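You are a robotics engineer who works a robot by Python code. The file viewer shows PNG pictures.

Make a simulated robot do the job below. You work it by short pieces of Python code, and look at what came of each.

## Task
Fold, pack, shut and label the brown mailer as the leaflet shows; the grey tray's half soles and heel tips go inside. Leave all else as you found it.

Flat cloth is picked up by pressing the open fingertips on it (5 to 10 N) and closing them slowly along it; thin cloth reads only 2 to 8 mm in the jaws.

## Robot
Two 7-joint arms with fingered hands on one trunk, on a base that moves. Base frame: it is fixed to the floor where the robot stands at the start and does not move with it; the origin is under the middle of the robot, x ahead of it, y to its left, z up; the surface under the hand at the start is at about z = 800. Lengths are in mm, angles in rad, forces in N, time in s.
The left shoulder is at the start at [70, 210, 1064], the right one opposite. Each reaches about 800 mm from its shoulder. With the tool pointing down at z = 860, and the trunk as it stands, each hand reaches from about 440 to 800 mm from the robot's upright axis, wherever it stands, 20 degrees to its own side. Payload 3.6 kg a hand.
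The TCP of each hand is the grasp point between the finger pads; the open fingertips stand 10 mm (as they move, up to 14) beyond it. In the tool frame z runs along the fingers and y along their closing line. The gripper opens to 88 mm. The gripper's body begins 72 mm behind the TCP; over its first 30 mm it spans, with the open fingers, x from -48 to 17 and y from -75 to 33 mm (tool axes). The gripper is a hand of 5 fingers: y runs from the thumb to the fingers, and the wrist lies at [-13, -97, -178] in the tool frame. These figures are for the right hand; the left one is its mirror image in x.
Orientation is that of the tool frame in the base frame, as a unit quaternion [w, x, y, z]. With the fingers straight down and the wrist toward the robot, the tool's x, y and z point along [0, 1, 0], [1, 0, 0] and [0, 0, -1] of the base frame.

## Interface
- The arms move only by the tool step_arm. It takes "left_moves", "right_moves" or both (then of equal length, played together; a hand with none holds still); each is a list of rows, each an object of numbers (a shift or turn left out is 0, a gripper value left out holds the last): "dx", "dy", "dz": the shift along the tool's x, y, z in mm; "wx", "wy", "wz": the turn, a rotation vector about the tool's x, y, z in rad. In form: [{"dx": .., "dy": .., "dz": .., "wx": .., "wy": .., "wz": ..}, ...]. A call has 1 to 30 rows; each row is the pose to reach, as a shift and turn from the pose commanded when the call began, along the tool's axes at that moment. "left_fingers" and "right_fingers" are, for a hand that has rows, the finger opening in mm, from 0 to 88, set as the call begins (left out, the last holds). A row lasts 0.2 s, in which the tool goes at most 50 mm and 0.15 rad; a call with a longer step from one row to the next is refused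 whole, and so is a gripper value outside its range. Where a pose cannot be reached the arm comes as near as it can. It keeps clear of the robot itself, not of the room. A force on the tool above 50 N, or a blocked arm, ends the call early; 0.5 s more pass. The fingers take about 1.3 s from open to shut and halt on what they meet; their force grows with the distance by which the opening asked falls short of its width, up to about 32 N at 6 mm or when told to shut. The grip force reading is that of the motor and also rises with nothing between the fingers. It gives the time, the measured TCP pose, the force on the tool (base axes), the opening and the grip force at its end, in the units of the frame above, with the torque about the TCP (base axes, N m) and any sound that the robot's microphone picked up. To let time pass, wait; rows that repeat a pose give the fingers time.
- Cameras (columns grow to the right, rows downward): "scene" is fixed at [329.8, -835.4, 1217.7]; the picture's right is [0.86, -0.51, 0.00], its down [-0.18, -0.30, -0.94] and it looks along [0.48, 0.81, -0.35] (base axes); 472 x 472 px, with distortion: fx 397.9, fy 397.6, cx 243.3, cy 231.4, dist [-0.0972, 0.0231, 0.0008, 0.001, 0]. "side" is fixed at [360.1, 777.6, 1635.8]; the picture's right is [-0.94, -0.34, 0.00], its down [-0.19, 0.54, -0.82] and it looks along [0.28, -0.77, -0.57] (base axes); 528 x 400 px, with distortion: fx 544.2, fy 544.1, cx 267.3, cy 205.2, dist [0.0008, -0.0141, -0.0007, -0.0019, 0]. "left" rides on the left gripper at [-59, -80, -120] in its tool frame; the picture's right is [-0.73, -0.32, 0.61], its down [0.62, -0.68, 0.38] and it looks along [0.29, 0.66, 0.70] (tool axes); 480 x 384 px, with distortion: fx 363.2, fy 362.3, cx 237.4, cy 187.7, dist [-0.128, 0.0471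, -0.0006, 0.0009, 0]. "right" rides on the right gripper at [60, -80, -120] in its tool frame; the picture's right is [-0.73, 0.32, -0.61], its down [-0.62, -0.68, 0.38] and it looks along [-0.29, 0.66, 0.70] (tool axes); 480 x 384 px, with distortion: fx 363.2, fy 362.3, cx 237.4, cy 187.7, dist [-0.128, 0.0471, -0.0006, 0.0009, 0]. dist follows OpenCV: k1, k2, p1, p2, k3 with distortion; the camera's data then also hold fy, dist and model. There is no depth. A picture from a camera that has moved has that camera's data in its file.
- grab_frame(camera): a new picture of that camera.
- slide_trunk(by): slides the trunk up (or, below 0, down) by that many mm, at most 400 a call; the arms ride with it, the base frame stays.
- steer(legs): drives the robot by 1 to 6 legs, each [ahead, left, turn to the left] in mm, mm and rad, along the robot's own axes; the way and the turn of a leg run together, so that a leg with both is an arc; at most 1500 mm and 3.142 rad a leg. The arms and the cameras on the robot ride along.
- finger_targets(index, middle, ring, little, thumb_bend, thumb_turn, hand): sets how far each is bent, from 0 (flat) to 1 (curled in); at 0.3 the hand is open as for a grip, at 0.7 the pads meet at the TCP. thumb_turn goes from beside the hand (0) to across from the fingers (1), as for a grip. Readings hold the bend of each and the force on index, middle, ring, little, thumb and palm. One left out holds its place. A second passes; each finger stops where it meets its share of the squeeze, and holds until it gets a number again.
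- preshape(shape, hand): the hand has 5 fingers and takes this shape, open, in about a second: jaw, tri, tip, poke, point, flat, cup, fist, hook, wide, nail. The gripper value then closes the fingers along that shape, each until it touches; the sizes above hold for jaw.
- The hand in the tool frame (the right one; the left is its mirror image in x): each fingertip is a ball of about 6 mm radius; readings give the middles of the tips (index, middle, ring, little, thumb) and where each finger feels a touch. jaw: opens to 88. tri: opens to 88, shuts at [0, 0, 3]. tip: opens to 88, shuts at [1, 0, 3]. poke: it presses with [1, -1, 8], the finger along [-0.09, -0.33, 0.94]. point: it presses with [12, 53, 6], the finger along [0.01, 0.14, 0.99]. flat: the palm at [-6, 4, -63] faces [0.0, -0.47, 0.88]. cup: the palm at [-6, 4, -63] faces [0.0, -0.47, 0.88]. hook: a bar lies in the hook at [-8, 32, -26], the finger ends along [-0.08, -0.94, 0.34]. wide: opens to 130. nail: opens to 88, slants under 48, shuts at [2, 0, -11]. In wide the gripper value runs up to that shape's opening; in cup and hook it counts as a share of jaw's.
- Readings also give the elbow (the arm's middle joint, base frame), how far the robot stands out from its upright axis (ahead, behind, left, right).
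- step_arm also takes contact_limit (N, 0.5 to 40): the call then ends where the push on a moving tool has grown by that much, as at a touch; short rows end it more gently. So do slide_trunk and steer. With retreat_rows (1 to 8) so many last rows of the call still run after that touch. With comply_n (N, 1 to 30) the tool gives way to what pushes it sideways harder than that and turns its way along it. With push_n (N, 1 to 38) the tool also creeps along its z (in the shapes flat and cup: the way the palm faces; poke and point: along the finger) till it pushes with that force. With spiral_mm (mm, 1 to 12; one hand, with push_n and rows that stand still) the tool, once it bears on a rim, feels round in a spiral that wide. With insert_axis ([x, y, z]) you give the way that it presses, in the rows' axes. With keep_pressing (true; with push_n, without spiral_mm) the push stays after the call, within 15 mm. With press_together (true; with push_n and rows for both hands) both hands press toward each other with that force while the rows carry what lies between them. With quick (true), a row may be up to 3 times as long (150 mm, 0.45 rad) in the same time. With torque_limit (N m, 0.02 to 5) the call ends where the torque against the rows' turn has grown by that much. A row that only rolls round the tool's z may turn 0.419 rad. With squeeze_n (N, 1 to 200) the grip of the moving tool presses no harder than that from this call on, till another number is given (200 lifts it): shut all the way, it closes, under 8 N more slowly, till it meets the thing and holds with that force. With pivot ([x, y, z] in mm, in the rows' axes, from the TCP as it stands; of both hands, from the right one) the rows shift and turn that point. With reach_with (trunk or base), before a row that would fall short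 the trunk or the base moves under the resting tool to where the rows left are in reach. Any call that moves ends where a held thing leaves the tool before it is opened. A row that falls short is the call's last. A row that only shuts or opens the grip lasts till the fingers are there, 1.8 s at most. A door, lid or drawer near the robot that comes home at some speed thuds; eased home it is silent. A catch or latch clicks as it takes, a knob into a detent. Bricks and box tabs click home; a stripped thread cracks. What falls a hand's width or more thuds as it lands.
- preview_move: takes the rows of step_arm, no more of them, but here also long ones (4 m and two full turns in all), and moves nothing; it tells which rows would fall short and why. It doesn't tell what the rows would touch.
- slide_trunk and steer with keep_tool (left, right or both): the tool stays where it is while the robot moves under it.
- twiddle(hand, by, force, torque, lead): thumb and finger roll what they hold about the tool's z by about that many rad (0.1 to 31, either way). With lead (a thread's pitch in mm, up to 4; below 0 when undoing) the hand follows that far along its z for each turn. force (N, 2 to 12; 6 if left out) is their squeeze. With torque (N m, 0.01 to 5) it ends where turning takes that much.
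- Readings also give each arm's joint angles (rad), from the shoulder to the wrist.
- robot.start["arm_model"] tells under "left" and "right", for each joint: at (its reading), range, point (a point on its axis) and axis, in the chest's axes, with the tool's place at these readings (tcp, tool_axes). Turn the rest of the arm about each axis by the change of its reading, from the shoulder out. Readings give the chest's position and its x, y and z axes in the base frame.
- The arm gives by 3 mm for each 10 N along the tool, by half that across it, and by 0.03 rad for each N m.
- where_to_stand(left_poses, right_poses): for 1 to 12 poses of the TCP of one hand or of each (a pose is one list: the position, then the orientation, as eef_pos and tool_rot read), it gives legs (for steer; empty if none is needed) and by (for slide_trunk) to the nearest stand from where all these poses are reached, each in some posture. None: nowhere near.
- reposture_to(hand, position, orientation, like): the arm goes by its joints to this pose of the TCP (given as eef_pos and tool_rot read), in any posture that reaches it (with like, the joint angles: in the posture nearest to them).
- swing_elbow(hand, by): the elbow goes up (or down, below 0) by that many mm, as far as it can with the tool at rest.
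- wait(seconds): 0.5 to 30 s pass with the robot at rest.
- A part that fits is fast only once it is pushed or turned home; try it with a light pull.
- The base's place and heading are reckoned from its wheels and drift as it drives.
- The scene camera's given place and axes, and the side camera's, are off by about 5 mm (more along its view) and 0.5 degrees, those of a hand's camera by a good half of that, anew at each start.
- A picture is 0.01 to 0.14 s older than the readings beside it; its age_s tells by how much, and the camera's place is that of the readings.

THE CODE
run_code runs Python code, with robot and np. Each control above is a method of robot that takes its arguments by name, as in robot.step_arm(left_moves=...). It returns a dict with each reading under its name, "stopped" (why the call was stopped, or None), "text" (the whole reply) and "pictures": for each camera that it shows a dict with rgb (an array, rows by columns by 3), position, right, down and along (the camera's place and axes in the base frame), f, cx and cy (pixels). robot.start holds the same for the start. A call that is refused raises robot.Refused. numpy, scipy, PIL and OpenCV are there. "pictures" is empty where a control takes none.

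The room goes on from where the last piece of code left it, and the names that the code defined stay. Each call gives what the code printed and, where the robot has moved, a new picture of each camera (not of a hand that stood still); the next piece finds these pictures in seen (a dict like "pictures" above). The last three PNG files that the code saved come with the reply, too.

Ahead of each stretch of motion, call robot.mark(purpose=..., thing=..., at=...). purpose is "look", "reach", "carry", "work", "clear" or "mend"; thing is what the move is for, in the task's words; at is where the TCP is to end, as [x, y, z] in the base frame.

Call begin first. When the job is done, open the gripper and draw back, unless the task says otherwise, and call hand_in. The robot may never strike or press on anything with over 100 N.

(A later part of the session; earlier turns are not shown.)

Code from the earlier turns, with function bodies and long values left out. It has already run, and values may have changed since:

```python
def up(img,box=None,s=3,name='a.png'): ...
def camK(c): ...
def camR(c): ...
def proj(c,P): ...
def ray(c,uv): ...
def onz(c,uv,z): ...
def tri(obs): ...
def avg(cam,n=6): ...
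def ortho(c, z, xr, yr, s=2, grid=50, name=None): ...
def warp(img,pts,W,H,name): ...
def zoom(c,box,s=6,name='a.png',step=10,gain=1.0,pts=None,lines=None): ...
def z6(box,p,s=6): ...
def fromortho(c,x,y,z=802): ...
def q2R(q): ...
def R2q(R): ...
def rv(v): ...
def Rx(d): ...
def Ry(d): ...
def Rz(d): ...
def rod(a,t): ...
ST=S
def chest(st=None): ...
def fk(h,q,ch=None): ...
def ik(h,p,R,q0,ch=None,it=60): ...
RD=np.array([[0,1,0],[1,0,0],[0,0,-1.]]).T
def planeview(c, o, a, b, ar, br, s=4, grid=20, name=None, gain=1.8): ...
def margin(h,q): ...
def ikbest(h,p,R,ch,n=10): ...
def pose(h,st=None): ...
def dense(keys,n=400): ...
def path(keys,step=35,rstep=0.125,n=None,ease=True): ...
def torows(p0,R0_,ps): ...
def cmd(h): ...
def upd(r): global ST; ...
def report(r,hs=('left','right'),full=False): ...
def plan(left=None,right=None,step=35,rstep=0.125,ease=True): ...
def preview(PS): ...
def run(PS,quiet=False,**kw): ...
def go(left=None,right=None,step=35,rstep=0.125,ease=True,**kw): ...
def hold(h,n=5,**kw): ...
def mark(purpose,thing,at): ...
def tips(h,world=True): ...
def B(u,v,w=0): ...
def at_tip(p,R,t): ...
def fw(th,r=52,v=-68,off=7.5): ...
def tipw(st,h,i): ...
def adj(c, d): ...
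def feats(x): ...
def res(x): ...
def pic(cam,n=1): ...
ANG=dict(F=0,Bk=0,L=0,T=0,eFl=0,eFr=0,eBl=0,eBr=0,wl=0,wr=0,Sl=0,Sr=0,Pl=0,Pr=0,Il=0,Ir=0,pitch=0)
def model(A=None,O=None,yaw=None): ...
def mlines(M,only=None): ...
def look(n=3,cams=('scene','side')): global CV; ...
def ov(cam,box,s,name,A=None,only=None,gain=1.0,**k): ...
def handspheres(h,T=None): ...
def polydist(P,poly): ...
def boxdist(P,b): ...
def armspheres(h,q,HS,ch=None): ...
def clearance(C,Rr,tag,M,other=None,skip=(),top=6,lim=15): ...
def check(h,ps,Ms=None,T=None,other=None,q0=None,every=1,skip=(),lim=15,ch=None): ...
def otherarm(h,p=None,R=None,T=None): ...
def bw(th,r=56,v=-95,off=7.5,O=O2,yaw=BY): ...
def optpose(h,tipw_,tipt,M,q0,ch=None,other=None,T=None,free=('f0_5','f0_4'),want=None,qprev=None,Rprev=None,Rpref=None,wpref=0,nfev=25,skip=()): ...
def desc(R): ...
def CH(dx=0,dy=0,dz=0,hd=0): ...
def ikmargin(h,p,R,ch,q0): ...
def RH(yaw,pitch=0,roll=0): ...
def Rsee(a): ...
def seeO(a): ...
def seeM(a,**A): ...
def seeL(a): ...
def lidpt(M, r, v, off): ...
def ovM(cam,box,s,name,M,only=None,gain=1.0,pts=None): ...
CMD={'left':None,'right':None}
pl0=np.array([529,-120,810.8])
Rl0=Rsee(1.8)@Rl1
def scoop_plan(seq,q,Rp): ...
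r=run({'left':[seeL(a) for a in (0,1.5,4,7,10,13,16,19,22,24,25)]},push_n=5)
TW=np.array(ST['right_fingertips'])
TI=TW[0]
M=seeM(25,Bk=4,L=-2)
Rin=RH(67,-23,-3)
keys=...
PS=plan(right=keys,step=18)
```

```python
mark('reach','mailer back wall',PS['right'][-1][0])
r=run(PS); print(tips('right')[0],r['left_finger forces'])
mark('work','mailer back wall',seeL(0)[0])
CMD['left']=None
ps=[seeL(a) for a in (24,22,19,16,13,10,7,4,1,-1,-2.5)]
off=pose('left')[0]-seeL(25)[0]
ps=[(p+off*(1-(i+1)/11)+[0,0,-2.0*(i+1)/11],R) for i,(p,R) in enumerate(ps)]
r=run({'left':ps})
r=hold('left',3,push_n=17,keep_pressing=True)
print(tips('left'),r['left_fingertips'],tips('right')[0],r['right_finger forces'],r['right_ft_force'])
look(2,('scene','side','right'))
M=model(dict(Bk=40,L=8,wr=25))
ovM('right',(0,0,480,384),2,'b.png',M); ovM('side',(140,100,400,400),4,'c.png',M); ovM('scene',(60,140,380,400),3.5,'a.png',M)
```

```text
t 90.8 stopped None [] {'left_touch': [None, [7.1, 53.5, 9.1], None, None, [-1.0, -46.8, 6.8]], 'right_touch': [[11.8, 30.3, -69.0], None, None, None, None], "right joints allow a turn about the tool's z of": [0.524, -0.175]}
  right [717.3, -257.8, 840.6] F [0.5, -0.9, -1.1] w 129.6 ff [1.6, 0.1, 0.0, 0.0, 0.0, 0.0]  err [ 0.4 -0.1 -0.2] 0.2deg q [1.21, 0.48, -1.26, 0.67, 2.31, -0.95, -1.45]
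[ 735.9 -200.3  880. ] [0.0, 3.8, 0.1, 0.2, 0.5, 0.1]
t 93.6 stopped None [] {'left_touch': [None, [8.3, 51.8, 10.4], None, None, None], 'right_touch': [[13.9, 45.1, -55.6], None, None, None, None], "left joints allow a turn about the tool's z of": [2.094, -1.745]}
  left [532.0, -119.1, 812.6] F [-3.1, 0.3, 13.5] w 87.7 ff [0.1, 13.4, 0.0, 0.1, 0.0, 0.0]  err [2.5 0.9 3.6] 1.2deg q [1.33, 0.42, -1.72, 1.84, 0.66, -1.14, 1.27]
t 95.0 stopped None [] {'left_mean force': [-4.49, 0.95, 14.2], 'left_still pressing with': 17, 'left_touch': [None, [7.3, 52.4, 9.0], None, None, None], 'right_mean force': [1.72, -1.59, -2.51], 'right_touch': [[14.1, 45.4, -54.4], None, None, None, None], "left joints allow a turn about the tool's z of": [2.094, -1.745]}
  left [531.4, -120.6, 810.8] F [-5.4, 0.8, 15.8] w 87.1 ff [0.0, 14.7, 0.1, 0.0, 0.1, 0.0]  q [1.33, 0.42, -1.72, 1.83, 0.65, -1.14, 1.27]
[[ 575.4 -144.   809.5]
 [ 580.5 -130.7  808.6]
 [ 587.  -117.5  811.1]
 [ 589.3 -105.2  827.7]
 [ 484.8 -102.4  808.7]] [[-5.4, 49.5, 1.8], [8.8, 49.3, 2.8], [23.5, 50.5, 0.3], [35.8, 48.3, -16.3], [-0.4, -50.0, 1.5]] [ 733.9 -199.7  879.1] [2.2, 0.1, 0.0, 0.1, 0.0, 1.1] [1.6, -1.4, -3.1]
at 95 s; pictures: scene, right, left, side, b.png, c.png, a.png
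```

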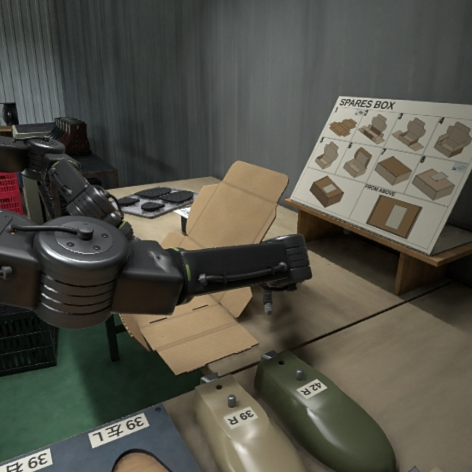

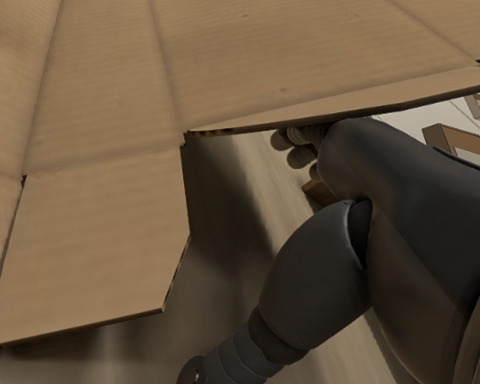

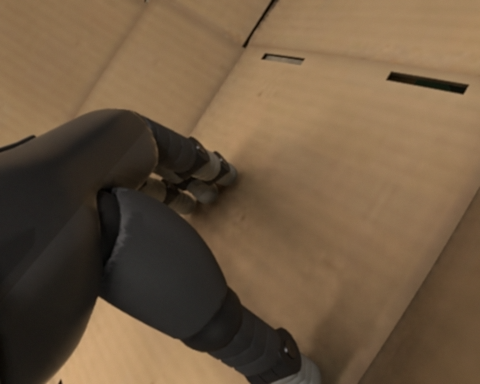

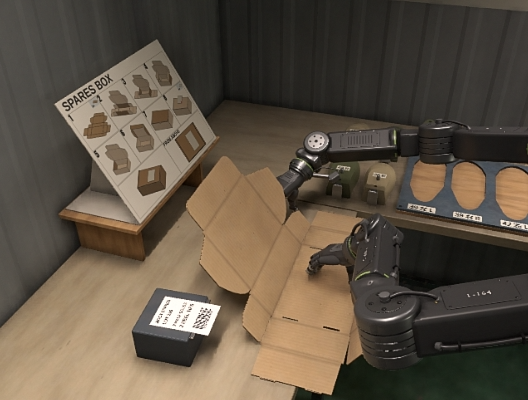

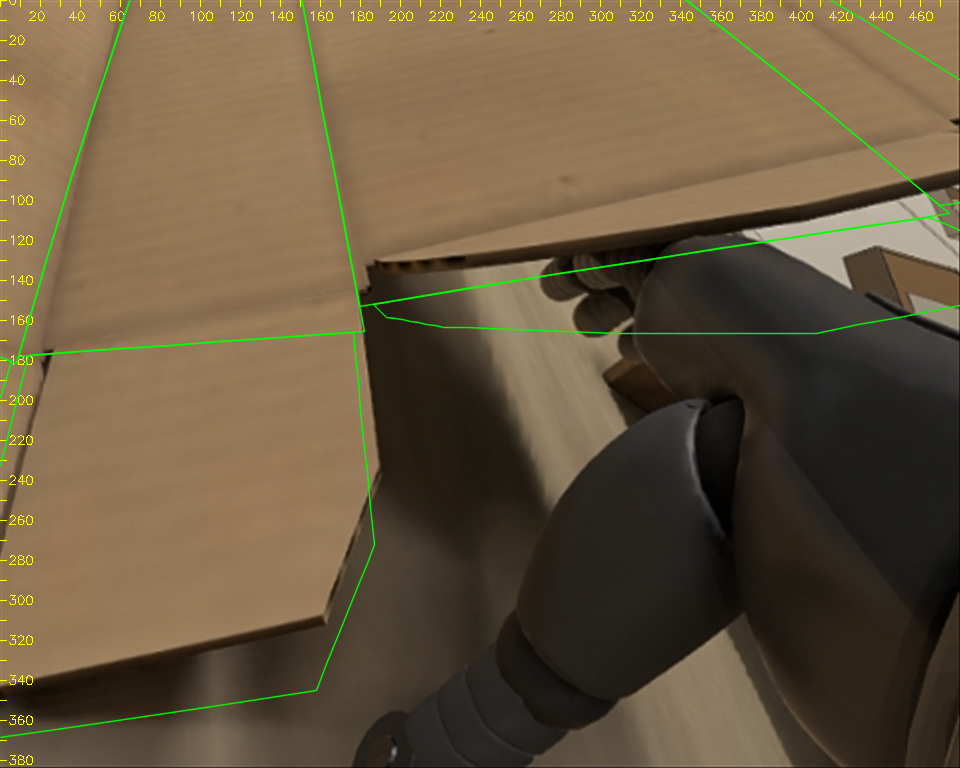

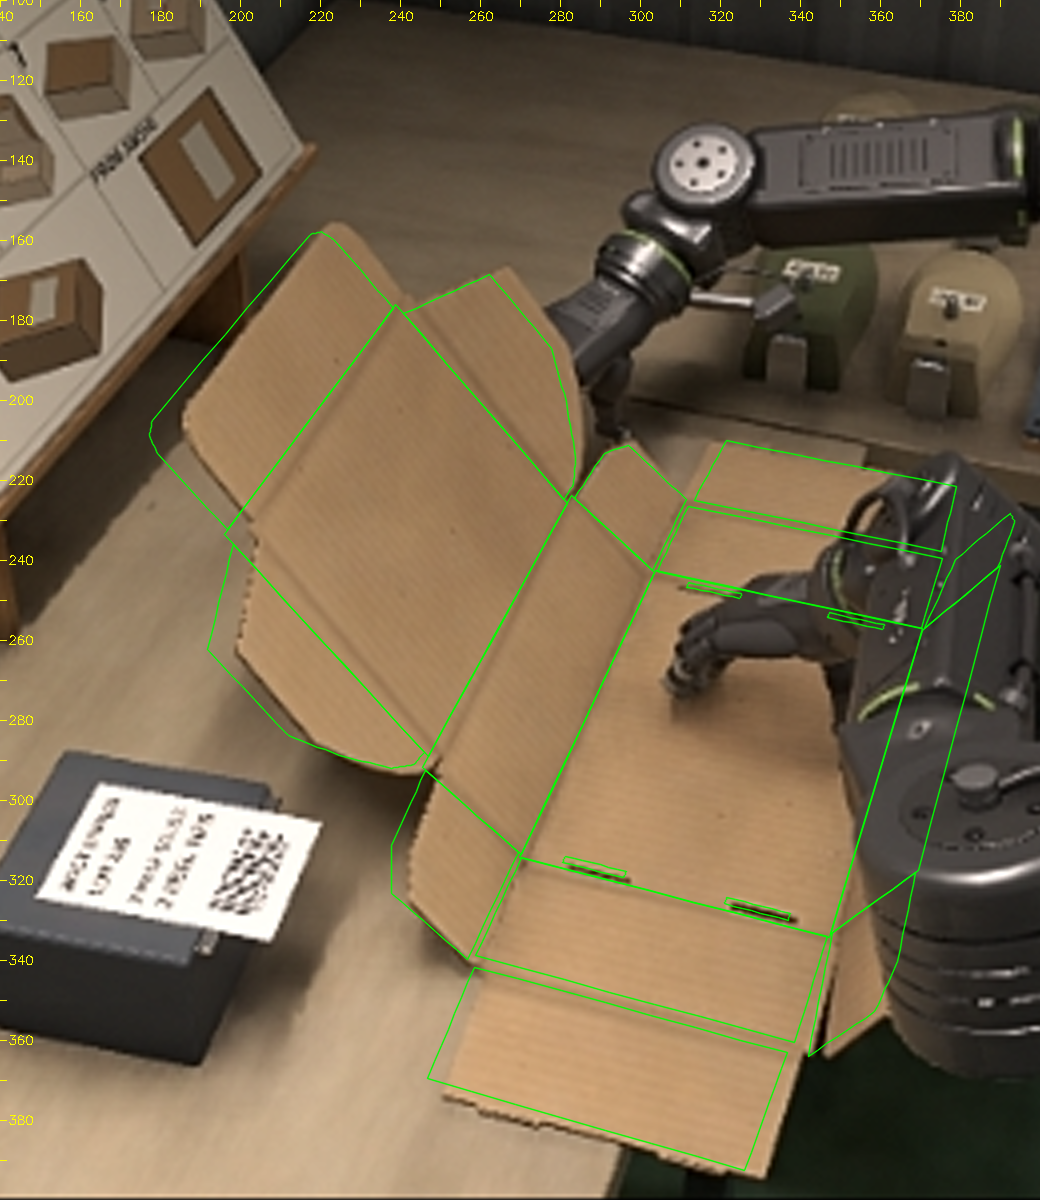

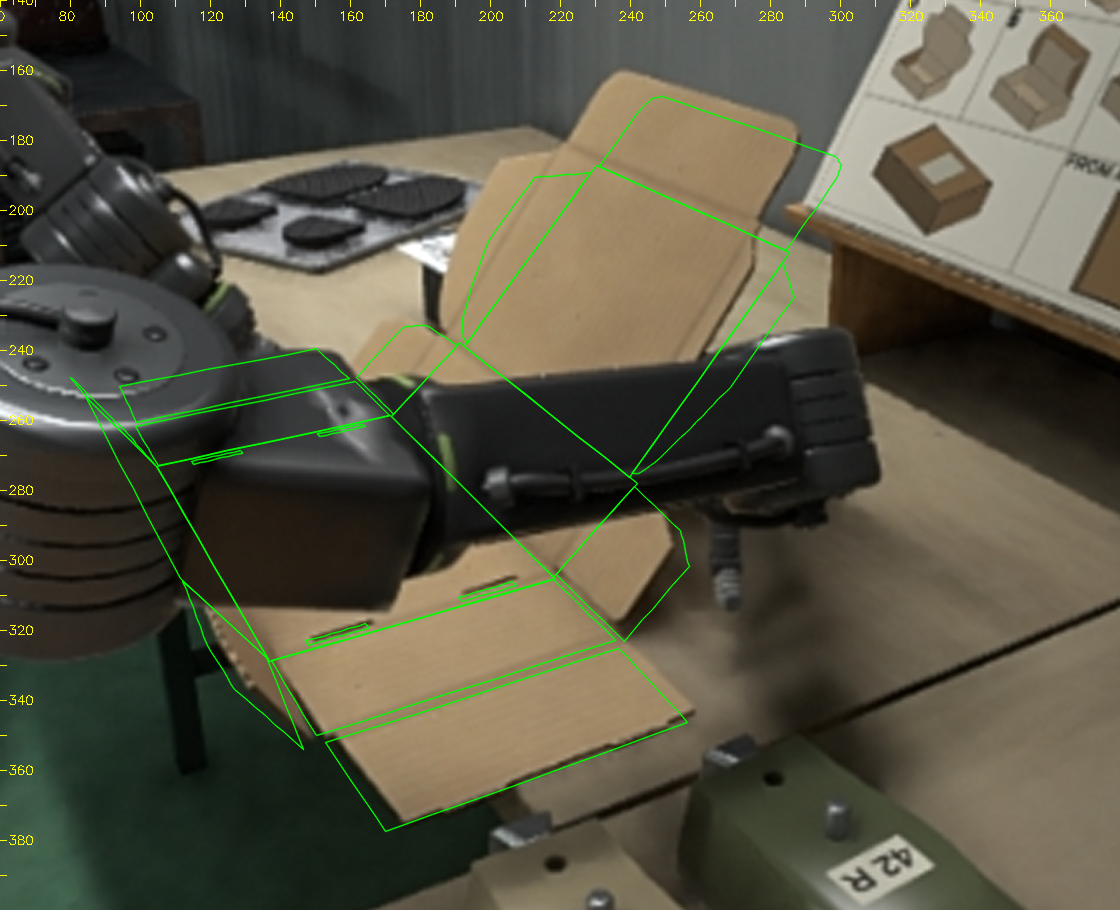

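```python
BO=np.array([471,-99,803.]); BY=2.0; ANG['F']=57
M=model(dict(Bk=45,L=10,wr=35))
ovM('side',(140,100,400,400),3.5,'c.png',M); ovM('right',(0,0,480,384),2,'b.png',M)
pl,Rl_=pose('left'); tl=np.array(ST['left_fingertips'][1]); tw=pl+Rl_@tl
TLt=np.array(ST['left_fingertips']); TLt[4]=[-14.8,27.3,-22]
def leanL(a,yaw=0): R=Rsee(a)@Rz(yaw)@Rl_; return (tw-R@tl,R)
for a in (15,22,28):
    print(a); check('left',[leanL(a)]*2,[model(dict(Bk=b)) for b in (135,143)],T=TLt,lim=6)
preview({'left':[leanL(a) for a in (8,16,22,28)]})
```

```text
15
0 [ 532. -121.  798.] ik 0/0 m0.21 j6 [(-1.9, 'base', 'f0_5'), (2.1, 'table', 'f0_5'), (3.0, 'L', 'palm'), (4.5, 'T', 'fore')]
1 [ 532. -121.  798.] ik 0/0 m0.21 j6 [(-34.8, 'T', 'fore'), (-15.9, 'L', 'flange'), (-2.8, 'Bk', 'f2_3'), (-1.9, 'base', 'f0_5'), (2.1, 'table', 'f0_5')]
22
0 [ 534. -121.  792.] ik 0/0 m0.17 j6 [(-10.7, 'F', 'flange'), (-2.5, 'base', 'f0_5'), (1.5, 'table', 'f0_5')]
1 [ 534. -121.  792.] ik 0/0 m0.17 j6 [(-10.7, 'F', 'flange'), (-10.2, 'T', 'fore'), (-4.6, 'L', 'palm'), (-2.5, 'base', 'f0_5'), (-0.1, 'Bk', 'f3_4'), (1.5, 'table', 'f0_5')]
28
0 [ 536. -121.  788.] ik 0/0 m0.13 j6 [(-27.0, 'F', 'flange'), (-2.9, 'base', 'f0_5'), (1.1, 'table', 'f0_5')]
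1 [ 536. -121.  788.] ik 0/0 m0.13 j6 [(-27.0, 'F', 'flange'), (-2.9, 'base', 'f0_5'), (1.0, 'L', 'f2_2'), (1.1, 'table', 'f0_5'), (2.5, 'Bk', 'f3_4'), (4.0, 'T', 'fore')]
4 rows; every row is in reach
left fingertips at the last pose, as now bent (base frame): [[576.0, -142.0, 800.0], [581.0, -129.0, 802.0], [585.0, -117.0, 807.0], [579.0, -104.0, 823.0], [494.0, -100.0, 760.0]]
at 95 s; pictures: scene, side, c.png, b.png
```

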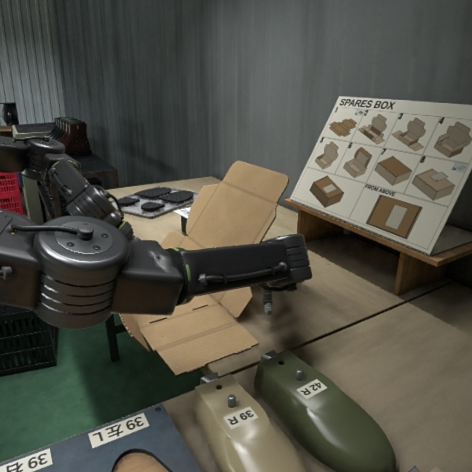

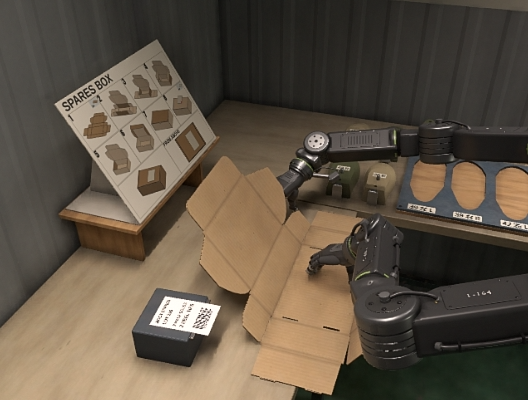

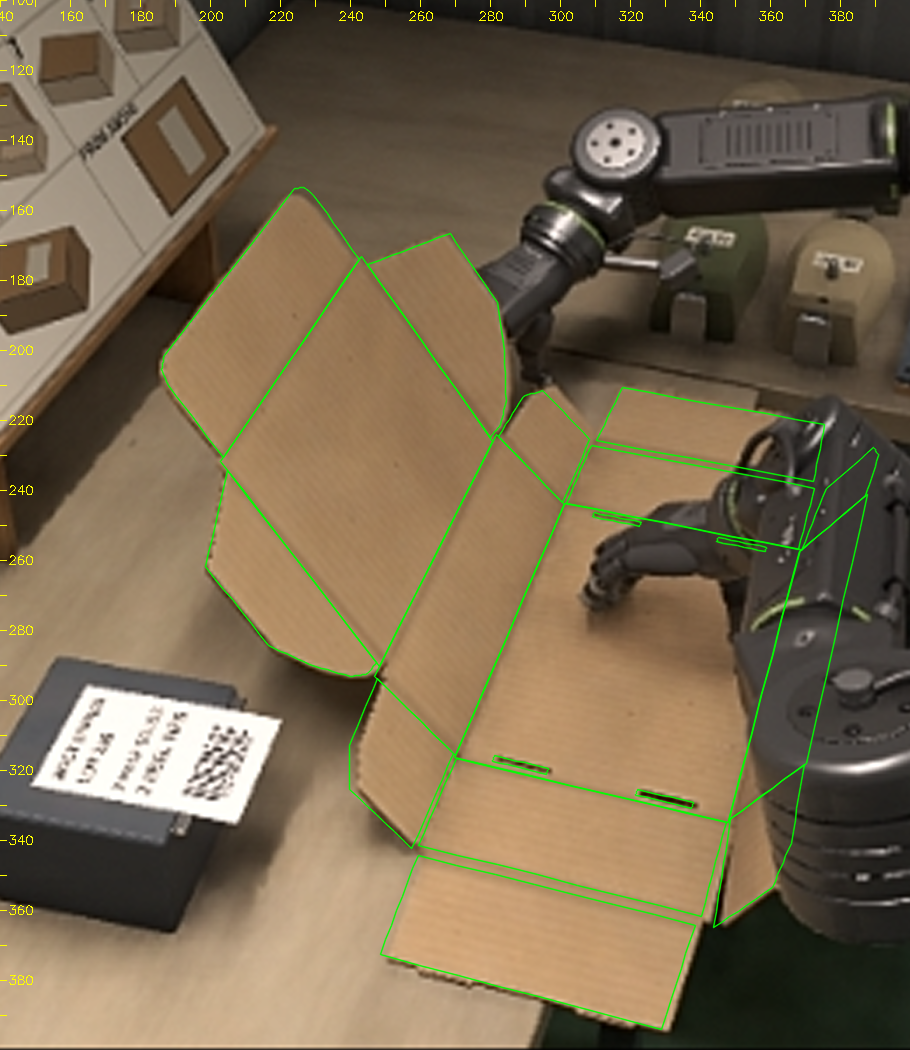

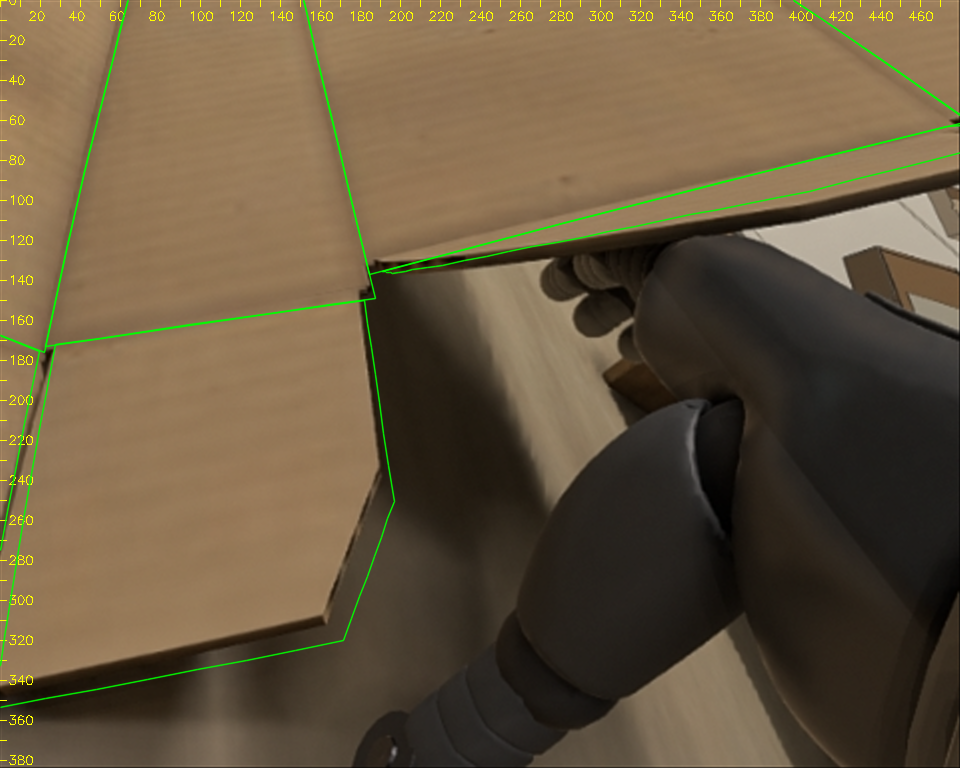

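```python
def arc_plan(seq,q,Rp,oth):
    out=[]
    for Bk,L,r_,v,off,wr,e in seq:
        M=model(dict(Bk=Bk,L=L,wr=wr,eBr=e)); tp=lidpt(M,r_,v,off)
        q,P,Rm,c,cl=optpose('right',tp,TI,M,q,None,oth,Rprev=Rp,qprev=q,want=dict(wr=.4,eBr=.8,Ir=2,Sr=2),nfev=20)
        Rp=Rm; out.append((tp,Rm)); print((Bk,r_,v),tp,desc(Rm),'c%.0f'%c,'m%.2f'%margin('right',q).min(),'q4 %.2f'%q[3],cl)
    return out
seq=[(58,12,108,-100,13,30,6),(72,10,85,-97,10,25,6),(86,6,62,-93,8,18,6),(100,5,56,-90,7,15,6),(120,5,56,-88,7,15,0),(143,0,56,-88,7,15,-15)]
SP=arc_plan(seq,np.array(ST['right_joint angles']),pose('right')[1],otherarm('left'))
```

```text
(58, 108, -100) [ 701.7 -191.   893.1] yaw 67 pitch -34 roll 9 c14 m0.22 q4 0.51 [(0.3, 'wr', 'f0_3'), (1.9, 'L', 'f0_3')]
(72, 85, -97) [ 673.  -189.   882.8] yaw 62 pitch -28 roll 21 c12 m0.24 q4 0.70 [(0.8, 'wr', 'f0_3'), (1.1, 'L', 'f0_3'), (3.9, 'Ir', 'f4_5')]
(86, 62, -93) [ 651.4 -185.8  864.2] yaw 63 pitch -19 roll 26 c11 m0.24 q4 0.76 [(1.6, 'L', 'f0_3'), (1.6, 'wr', 'f0_3'), (2.4, 'Bk', 'f0_4')]
(100, 56, -90) [ 636.2 -183.3  859.6] yaw 65 pitch -18 roll 26 c1 m0.25 q4 0.84 [(1.1, 'Bk', 'f0_5'), (3.9, 'L', 'f0_3')]
(120, 56, -88) [ 616.8 -182.   855.7] yaw 66 pitch -16 roll 28 c0 m0.25 q4 0.92 [(0.7, 'Bk', 'f0_5')]
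(143, 56, -88) [ 597.9 -182.6  843.5] yaw 70 pitch -11 roll 26 c3 m0.26 q4 1.01 [(0.9, 'Bk', 'f0_5'), (3.9, 'Ir', 'f4_5')]
at 95 s; pictures: none, as the robot has not moved
```

```python
ORI=[RH(66,-29,8),RH(64,-25,18),RH(64,-18,24),RH(66,-15,25),RH(68,-13,26),RH(70,-8,25)]
KB=[at_tip(sp[0],R,TI) for sp,R in zip(SP,ORI)]
PS=plan(right=KB[:4],step=11); preview(PS)
r=hold('left',2,push_n=20,keep_pressing=True)
mark('work','mailer back wall',KB[-1][0])
r=run(PS)
print(r['left_ft_force'],tips('left')[1],tips('right')[0],r['right_finger forces'],r['right_ft_force'])
look(2,('scene','side','right'))
M=model(dict(Bk=100,L=5,wr=15))
ovM('right',(0,0,480,384),2,'b.png',M); ovM('side',(180,60,420,400),3.2,'c.png',M); ovM('scene',(60,100,380,400),3.2,'a.png',M)
```

```text
12 rows; every row is in reach
right fingertips at the last pose, as now bent (base frame): [[635.0, -183.0, 859.0], [647.0, -186.0, 852.0], [660.0, -191.0, 849.0], [677.0, -207.0, 856.0], [584.0, -310.0, 821.0]]
t 95.6 stopped None [] {'left_mean force': [-4.97, 1.2, 17.05], 'left_still pressing with': 20, 'left_touch': [None, [8.5, 52.2, 8.8], None, None, None], 'right_mean force': [1.41, -1.48, -2.76], 'right_touch': [[13.3, 52.2, -50.6], None, None, None, None], "left joints allow a turn about the tool's z of": [2.094, -1.745]}
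  left [531.2, -120.9, 810.9] F [-5.4, 1.5, 19.1] w 87.5 ff [0.1, 18.9, 0.0, 0.0, 0.3, 0.0]  q [1.32, 0.42, -1.72, 1.84, 0.64, -1.13, 1.28]
t 98.6 stopped None [] {'left_still pressing with': 20, 'left_touch': [None, [8.3, 53.1, 9.0], None, None, [-0.1, -50.4, 7.2]], 'right_touch': [[10.9, 50.5, -43.0], None, None, None, [-2.3, -35.7, -35.5]], "right joints allow a turn about the tool's z of": [2.793, -0.175]}
  right [608.8, -243.7, 831.0] F [8.0, -2.1, 1.6] w 129.8 ff [7.1, 0.0, 0.1, 0.0, 0.7, 0.8]  err [-0.  -1.7  3.2] 1.0deg q [1.16, 0.58, -1.3, 0.9, 2.31, -1.21, -1.06]
[-5.7, 2.9, 19.3] [ 580.6 -130.3  808.4] [ 639.6 -185.2  863.3] [7.1, 0.0, 0.1, 0.0, 0.7, 0.8] [8.0, -2.1, 1.6]
at 99 s; pictures: scene, right, left, side, b.png, c.png, a.png
```

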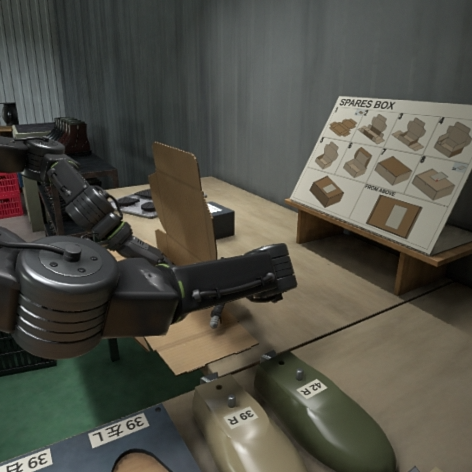

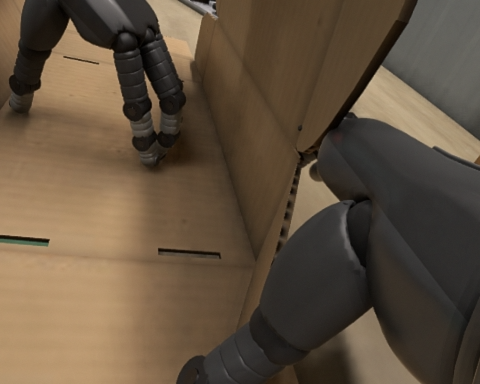

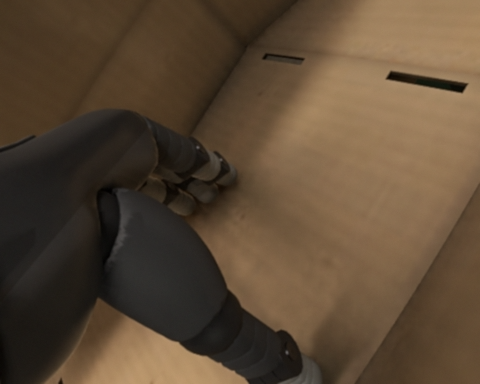

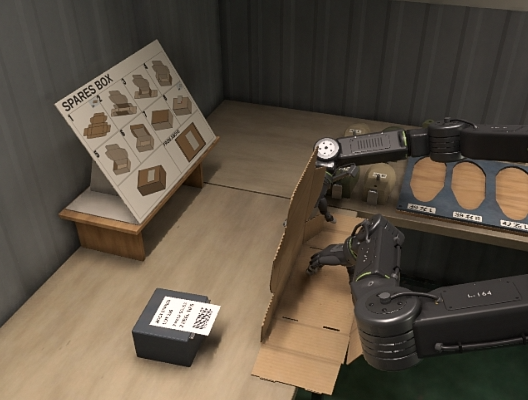

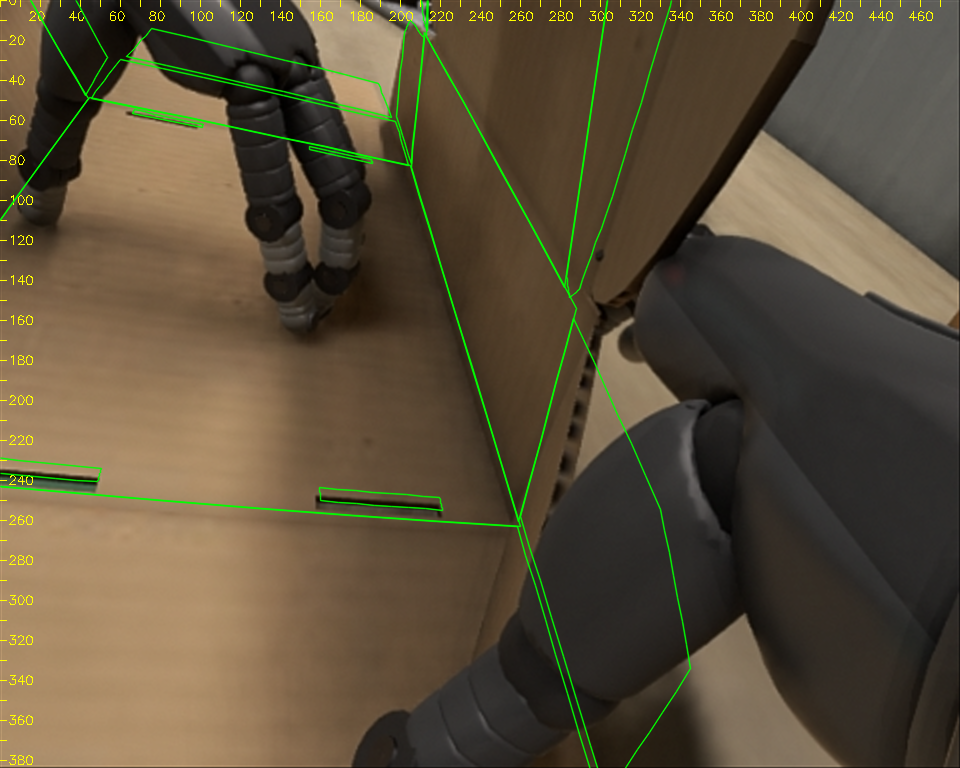

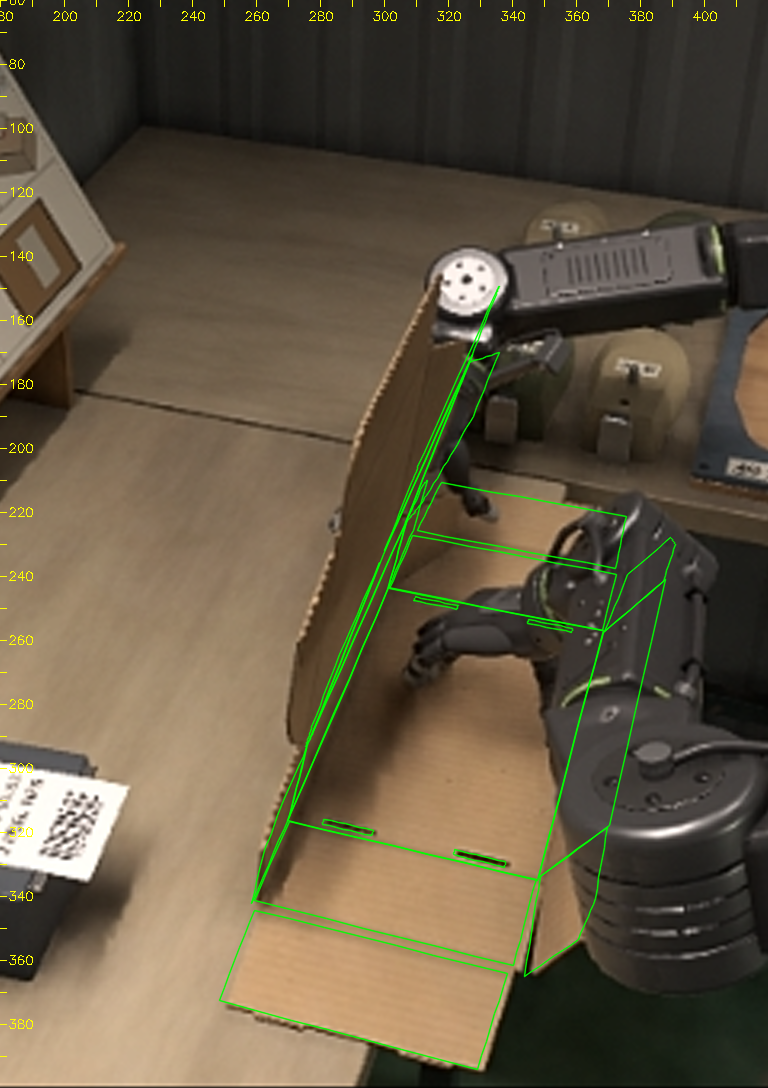

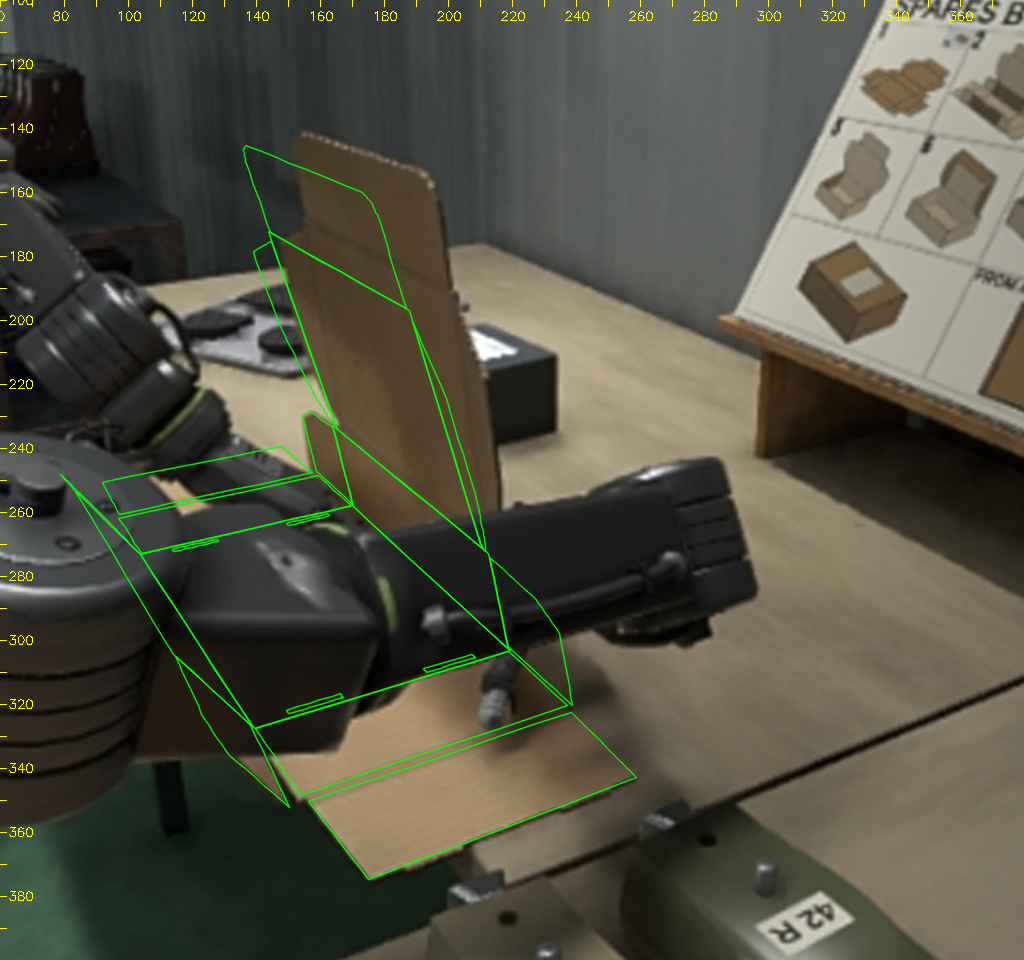

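```python
for i in range(3):
    r=upd(robot.wait(seconds=1.0)); print(r['t'],r['right_mean force'],r['right_finger forces'],r['left_mean force'])
look(2,('side','right'))
M=model(dict(Bk=95,L=1,wr=15,eBr=25))
ovM('right',(0,0,480,384),2,'b.png',M); ovM('side',(240,130,380,360),5,'c.png',M)
print(r['right_fingertips'],tips('right'))
```

```text
99.6 [7.88, -2.01, 1.42] [8.7, 0.0, 0.0, 0.0, 0.9, 0.5] [-7.03, 2.66, 19.36]
100.7 [9.0, -1.67, 2.17] [9.5, 0.1, 0.0, 0.0, 0.9, 0.1] [-6.55, 2.43, 20.13]
101.7 [9.46, -1.1, 1.93] [10.0, 0.0, 0.0, 0.1, 1.1, 0.0] [-6.37, 2.66, 20.11]
[[4.9, 70.5, -12.4], [-8.9, 70.6, -10.9], [-22.7, 70.7, -14.6], [-39.1, 64.9, -31.3], [-0.4, -71.0, -14.3]] [[ 637.6 -184.9  861.5]
 [ 649.1 -188.1  854.5]
 [ 662.1 -193.5  852. ]
 [ 678.7 -209.8  858.1]
 [ 584.1 -310.5  823.9]]
at 102 s; pictures: scene, left, side, b.png, c.png
```

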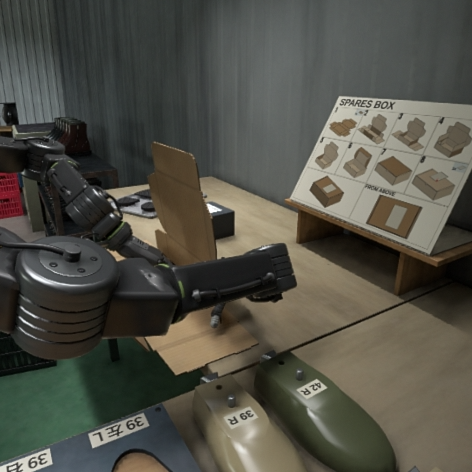

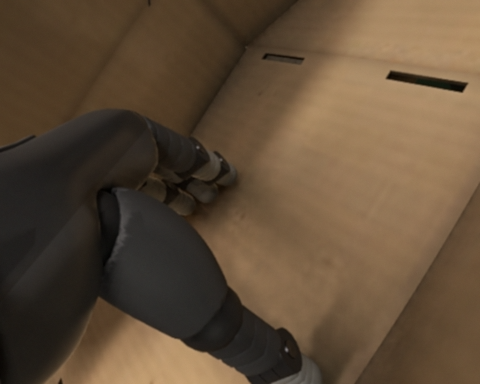

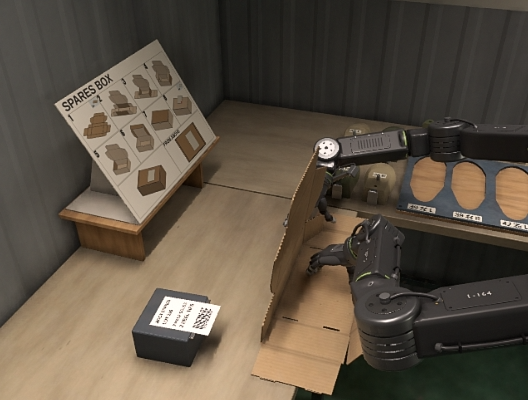

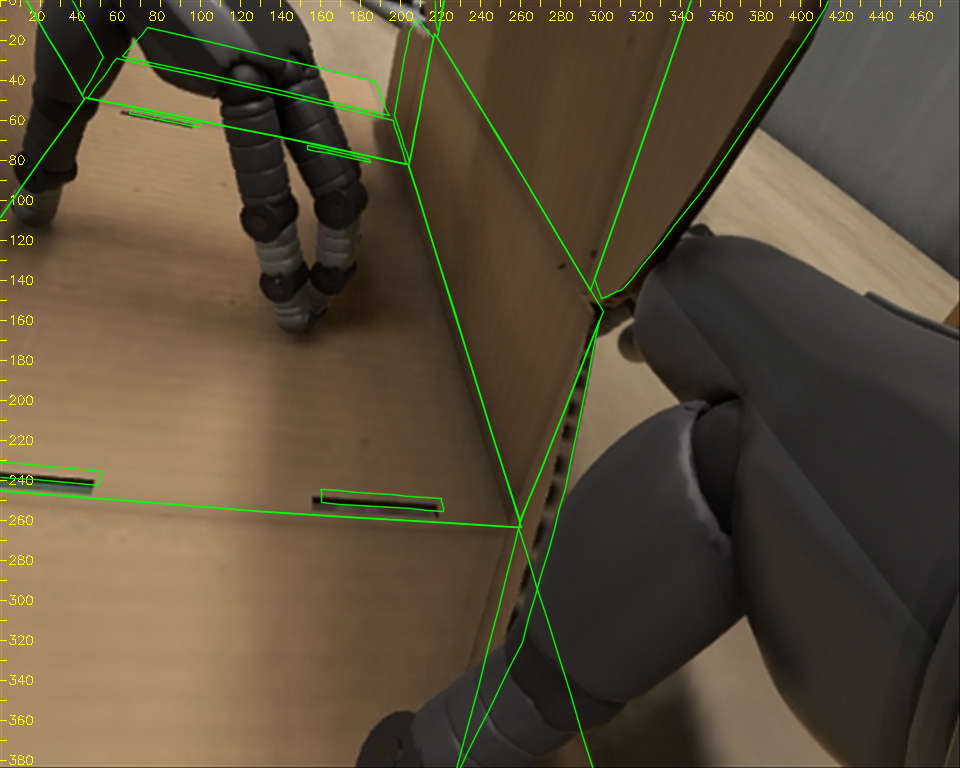

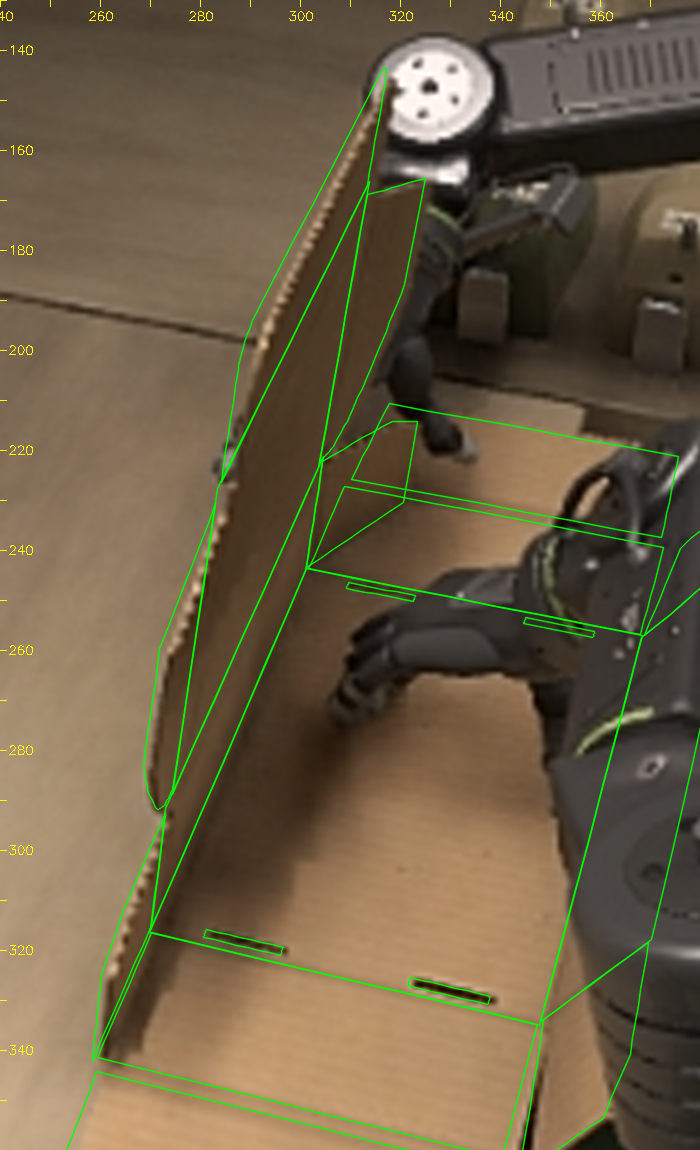

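```python
TLt=np.array(ST['left_fingertips']); TLt[4]=[-14.8,27.3,-22]
def arc_plan(seq,q,Rp,oth):
    out=[]
    for Bk,L,r_,v,off,wr,e in seq:
        M=model(dict(Bk=Bk,L=L,wr=wr,eBr=e)); tp=lidpt(M,r_,v,off)
        M['eBr2']=model(dict(Bk=Bk,eBr=e-12))['eBr']
        q,P,Rm,c,cl=optpose('right',tp,TI,M,q,None,oth,Rprev=Rp,qprev=q,want=dict(wr=.3,eBr=2,eBr2=2,Ir=2,Sr=2),nfev=25)
        Rp=Rm; out.append((tp,Rm)); print((Bk,r_,v),tp,desc(Rm),'c%.0f'%c,'m%.2f'%margin('right',q).min(),'q4 %.2f'%q[3],cl)
    return out
seq=[(84,2,58,-98,6,15,4),(100,2,57,-98,6,15,0),(120,2,57,-98,6,15,0),(143,0,57,-98,6,15,-12)]
SP=arc_plan(seq,np.array(ST['right_joint angles']),RH(85,-8,8),otherarm('left'))
for R in (RH(75,-10,20),RH(85,-6,10),RH(90,-3,0)):
    print(desc(R)); check('right',[at_tip(sp[0],R,TI) for sp in SP],[model(dict(Bk=s[0],L=s[1],wr=s[5],eBr=s[6])) for s in seq],lim=14)
```

```text
(84, 58, -98) [ 651.3 -190.8  859.9] yaw 73 pitch -11 roll 16 c26 m0.22 q4 0.72 [(0.0, 'L', 'f0_3'), (0.0, 'wr', 'f0_3'), (0.8, 'Bk', 'f0_4')]
(100, 57, -98) [ 635.3 -191.3  860.4] yaw 74 pitch -11 roll 17 c0 m0.25 q4 0.85 [(0.1, 'Bk', 'f0_5'), (3.1, 'L', 'f0_4')]
(120, 57, -98) [ 615.8 -192.   856.1] yaw 74 pitch -11 roll 17 c0 m0.26 q4 0.98 [(-0.1, 'Bk', 'f0_5')]
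(143, 57, -98) [ 596.8 -192.7  843.3] yaw 75 pitch -12 roll 15 c0 m0.29 q4 1.11 [(-0.1, 'Bk', 'f0_5')]
yaw 75 pitch -10 roll 20
0 [ 634. -256.  834.] ik 1/0 m0.03 j5 [(-0.6, 'Bk', 'f0_5'), (-0.1, 'L', 'f0_4'), (-0.1, 'wr', 'f0_3'), (6.0, 'eBr', 'f0_3')]
1 [ 618. -256.  834.] ik 0/0 m0.05 j5 [(-0.1, 'Bk', 'f0_5'), (3.8, 'L', 'f0_4'), (6.0, 'wr', 'f0_3'), (9.0, 'eBr', 'f0_3')]
2 [ 599. -257.  830.] ik 0/0 m0.06 j5 [(-0.1, 'Bk', 'f0_5'), (7.5, 'L', 'f0_4'), (10.8, 'wr', 'f0_4'), (13.3, 'eBr', 'f0_3')]
3 [ 580. -258.  817.] ik 0/0 m0.08 j5 [(-0.2, 'Bk', 'f0_5'), (8.0, 'Ir', 'f4_5'), (8.3, 'L', 'f0_5'), (12.0, 'table', 'f4_5')]
yaw 85 pitch -6 roll 10
0 [ 648. -260.  839.] ik 1/0 m0.03 j5 [(-0.9, 'Bk', 'f0_4'), (-0.9, 'L', 'f0_3'), (-0.8, 'wr', 'f0_3'), (8.5, 'eBr', 'f0_3')]
1 [ 632. -260.  839.] ik 0/0 m0.05 j5 [(0.2, 'Bk', 'f0_5'), (3.4, 'L', 'f0_4'), (6.0, 'wr', 'f0_3'), (11.2, 'eBr', 'f0_3')]
2 [ 612. -261.  835.] ik 0/0 m0.07 j5 [(-0.0, 'Bk', 'f0_5'), (7.3, 'L', 'f0_4'), (11.1, 'wr', 'f0_4')]
3 [ 593. -262.  822.] ik 0/0 m0.08 j5 [(-0.2, 'Bk', 'f0_5'), (8.4, 'L', 'f0_5')]
yaw 90 pitch -3 roll 0
0 [ 656. -261.  843.] ik 0/0 m0.09 j6 [(-2.8, 'L', 'f0_3'), (-2.7, 'wr', 'palm'), (-1.6, 'Bk', 'f0_4'), (9.4, 'eBr', 'f0_3')]
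1 [ 640. -261.  844.] ik 0/0 m0.14 j6 [(0.3, 'Bk', 'f0_5'), (1.8, 'L', 'f0_4'), (3.8, 'wr', 'f0_3'), (11.4, 'eBr', 'f0_3')]
2 [ 621. -262.  839.] ik 0/0 m0.20 j6 [(0.1, 'Bk', 'f0_5'), (6.0, 'L', 'f0_4'), (10.4, 'wr', 'f0_4')]
3 [ 602. -263.  827.] ik 0/0 m0.25 j6 [(-0.1, 'Bk', 'f0_5'), (8.5, 'L', 'f0_5')]
at 102 s; pictures: none, as the robot has not moved
```

```python
Rb=RH(85,-6,10)
PS=plan(right=[at_tip(SP[0][0]+[0,0,0],Rb,TI)],step=8,rstep=0.1); preview(PS)
r=run(PS); print(tips('right')[0],r['right_finger forces'])
look(2,('side','right'))
M=model(dict(Bk=83,L=1,wr=8,eBr=6))
ovM('right',(0,0,480,384),2,'b.png',M); ovM('side',(240,130,380,360),5,'c.png',M)
```

```text
7 rows; every row is in reach
right fingertips at the last pose, as now bent (base frame): [[650.0, -192.0, 859.0], [664.0, -191.0, 856.0], [678.0, -193.0, 856.0], [696.0, -202.0, 870.0], [643.0, -332.0, 845.0]]
t 103.7 stopped None [] {'left_still pressing with': 20, 'left_touch': [None, [8.2, 52.7, 8.9], None, None, [-0.3, -50.4, 6.7]], 'right_touch': [[13.1, 53.4, -41.7], None, None, None, None], "right joints allow a turn about the tool's z of": [2.793, 0.0]}
  right [647.1, -258.3, 840.7] F [1.8, -0.2, -0.9] w 129.8 ff [1.5, 0.0, 0.0, 0.0, 0.0, 0.1]  err [-0.8  1.4  1.9] 0.1deg q [1.39, 0.34, -1.63, 0.47, 2.38, -1.41, -1.45]
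[ 649.7 -191.7  859.2] [1.5, 0.0, 0.0, 0.0, 0.0, 0.1]
at 104 s; pictures: scene, right, left, side, b.png, c.png
```

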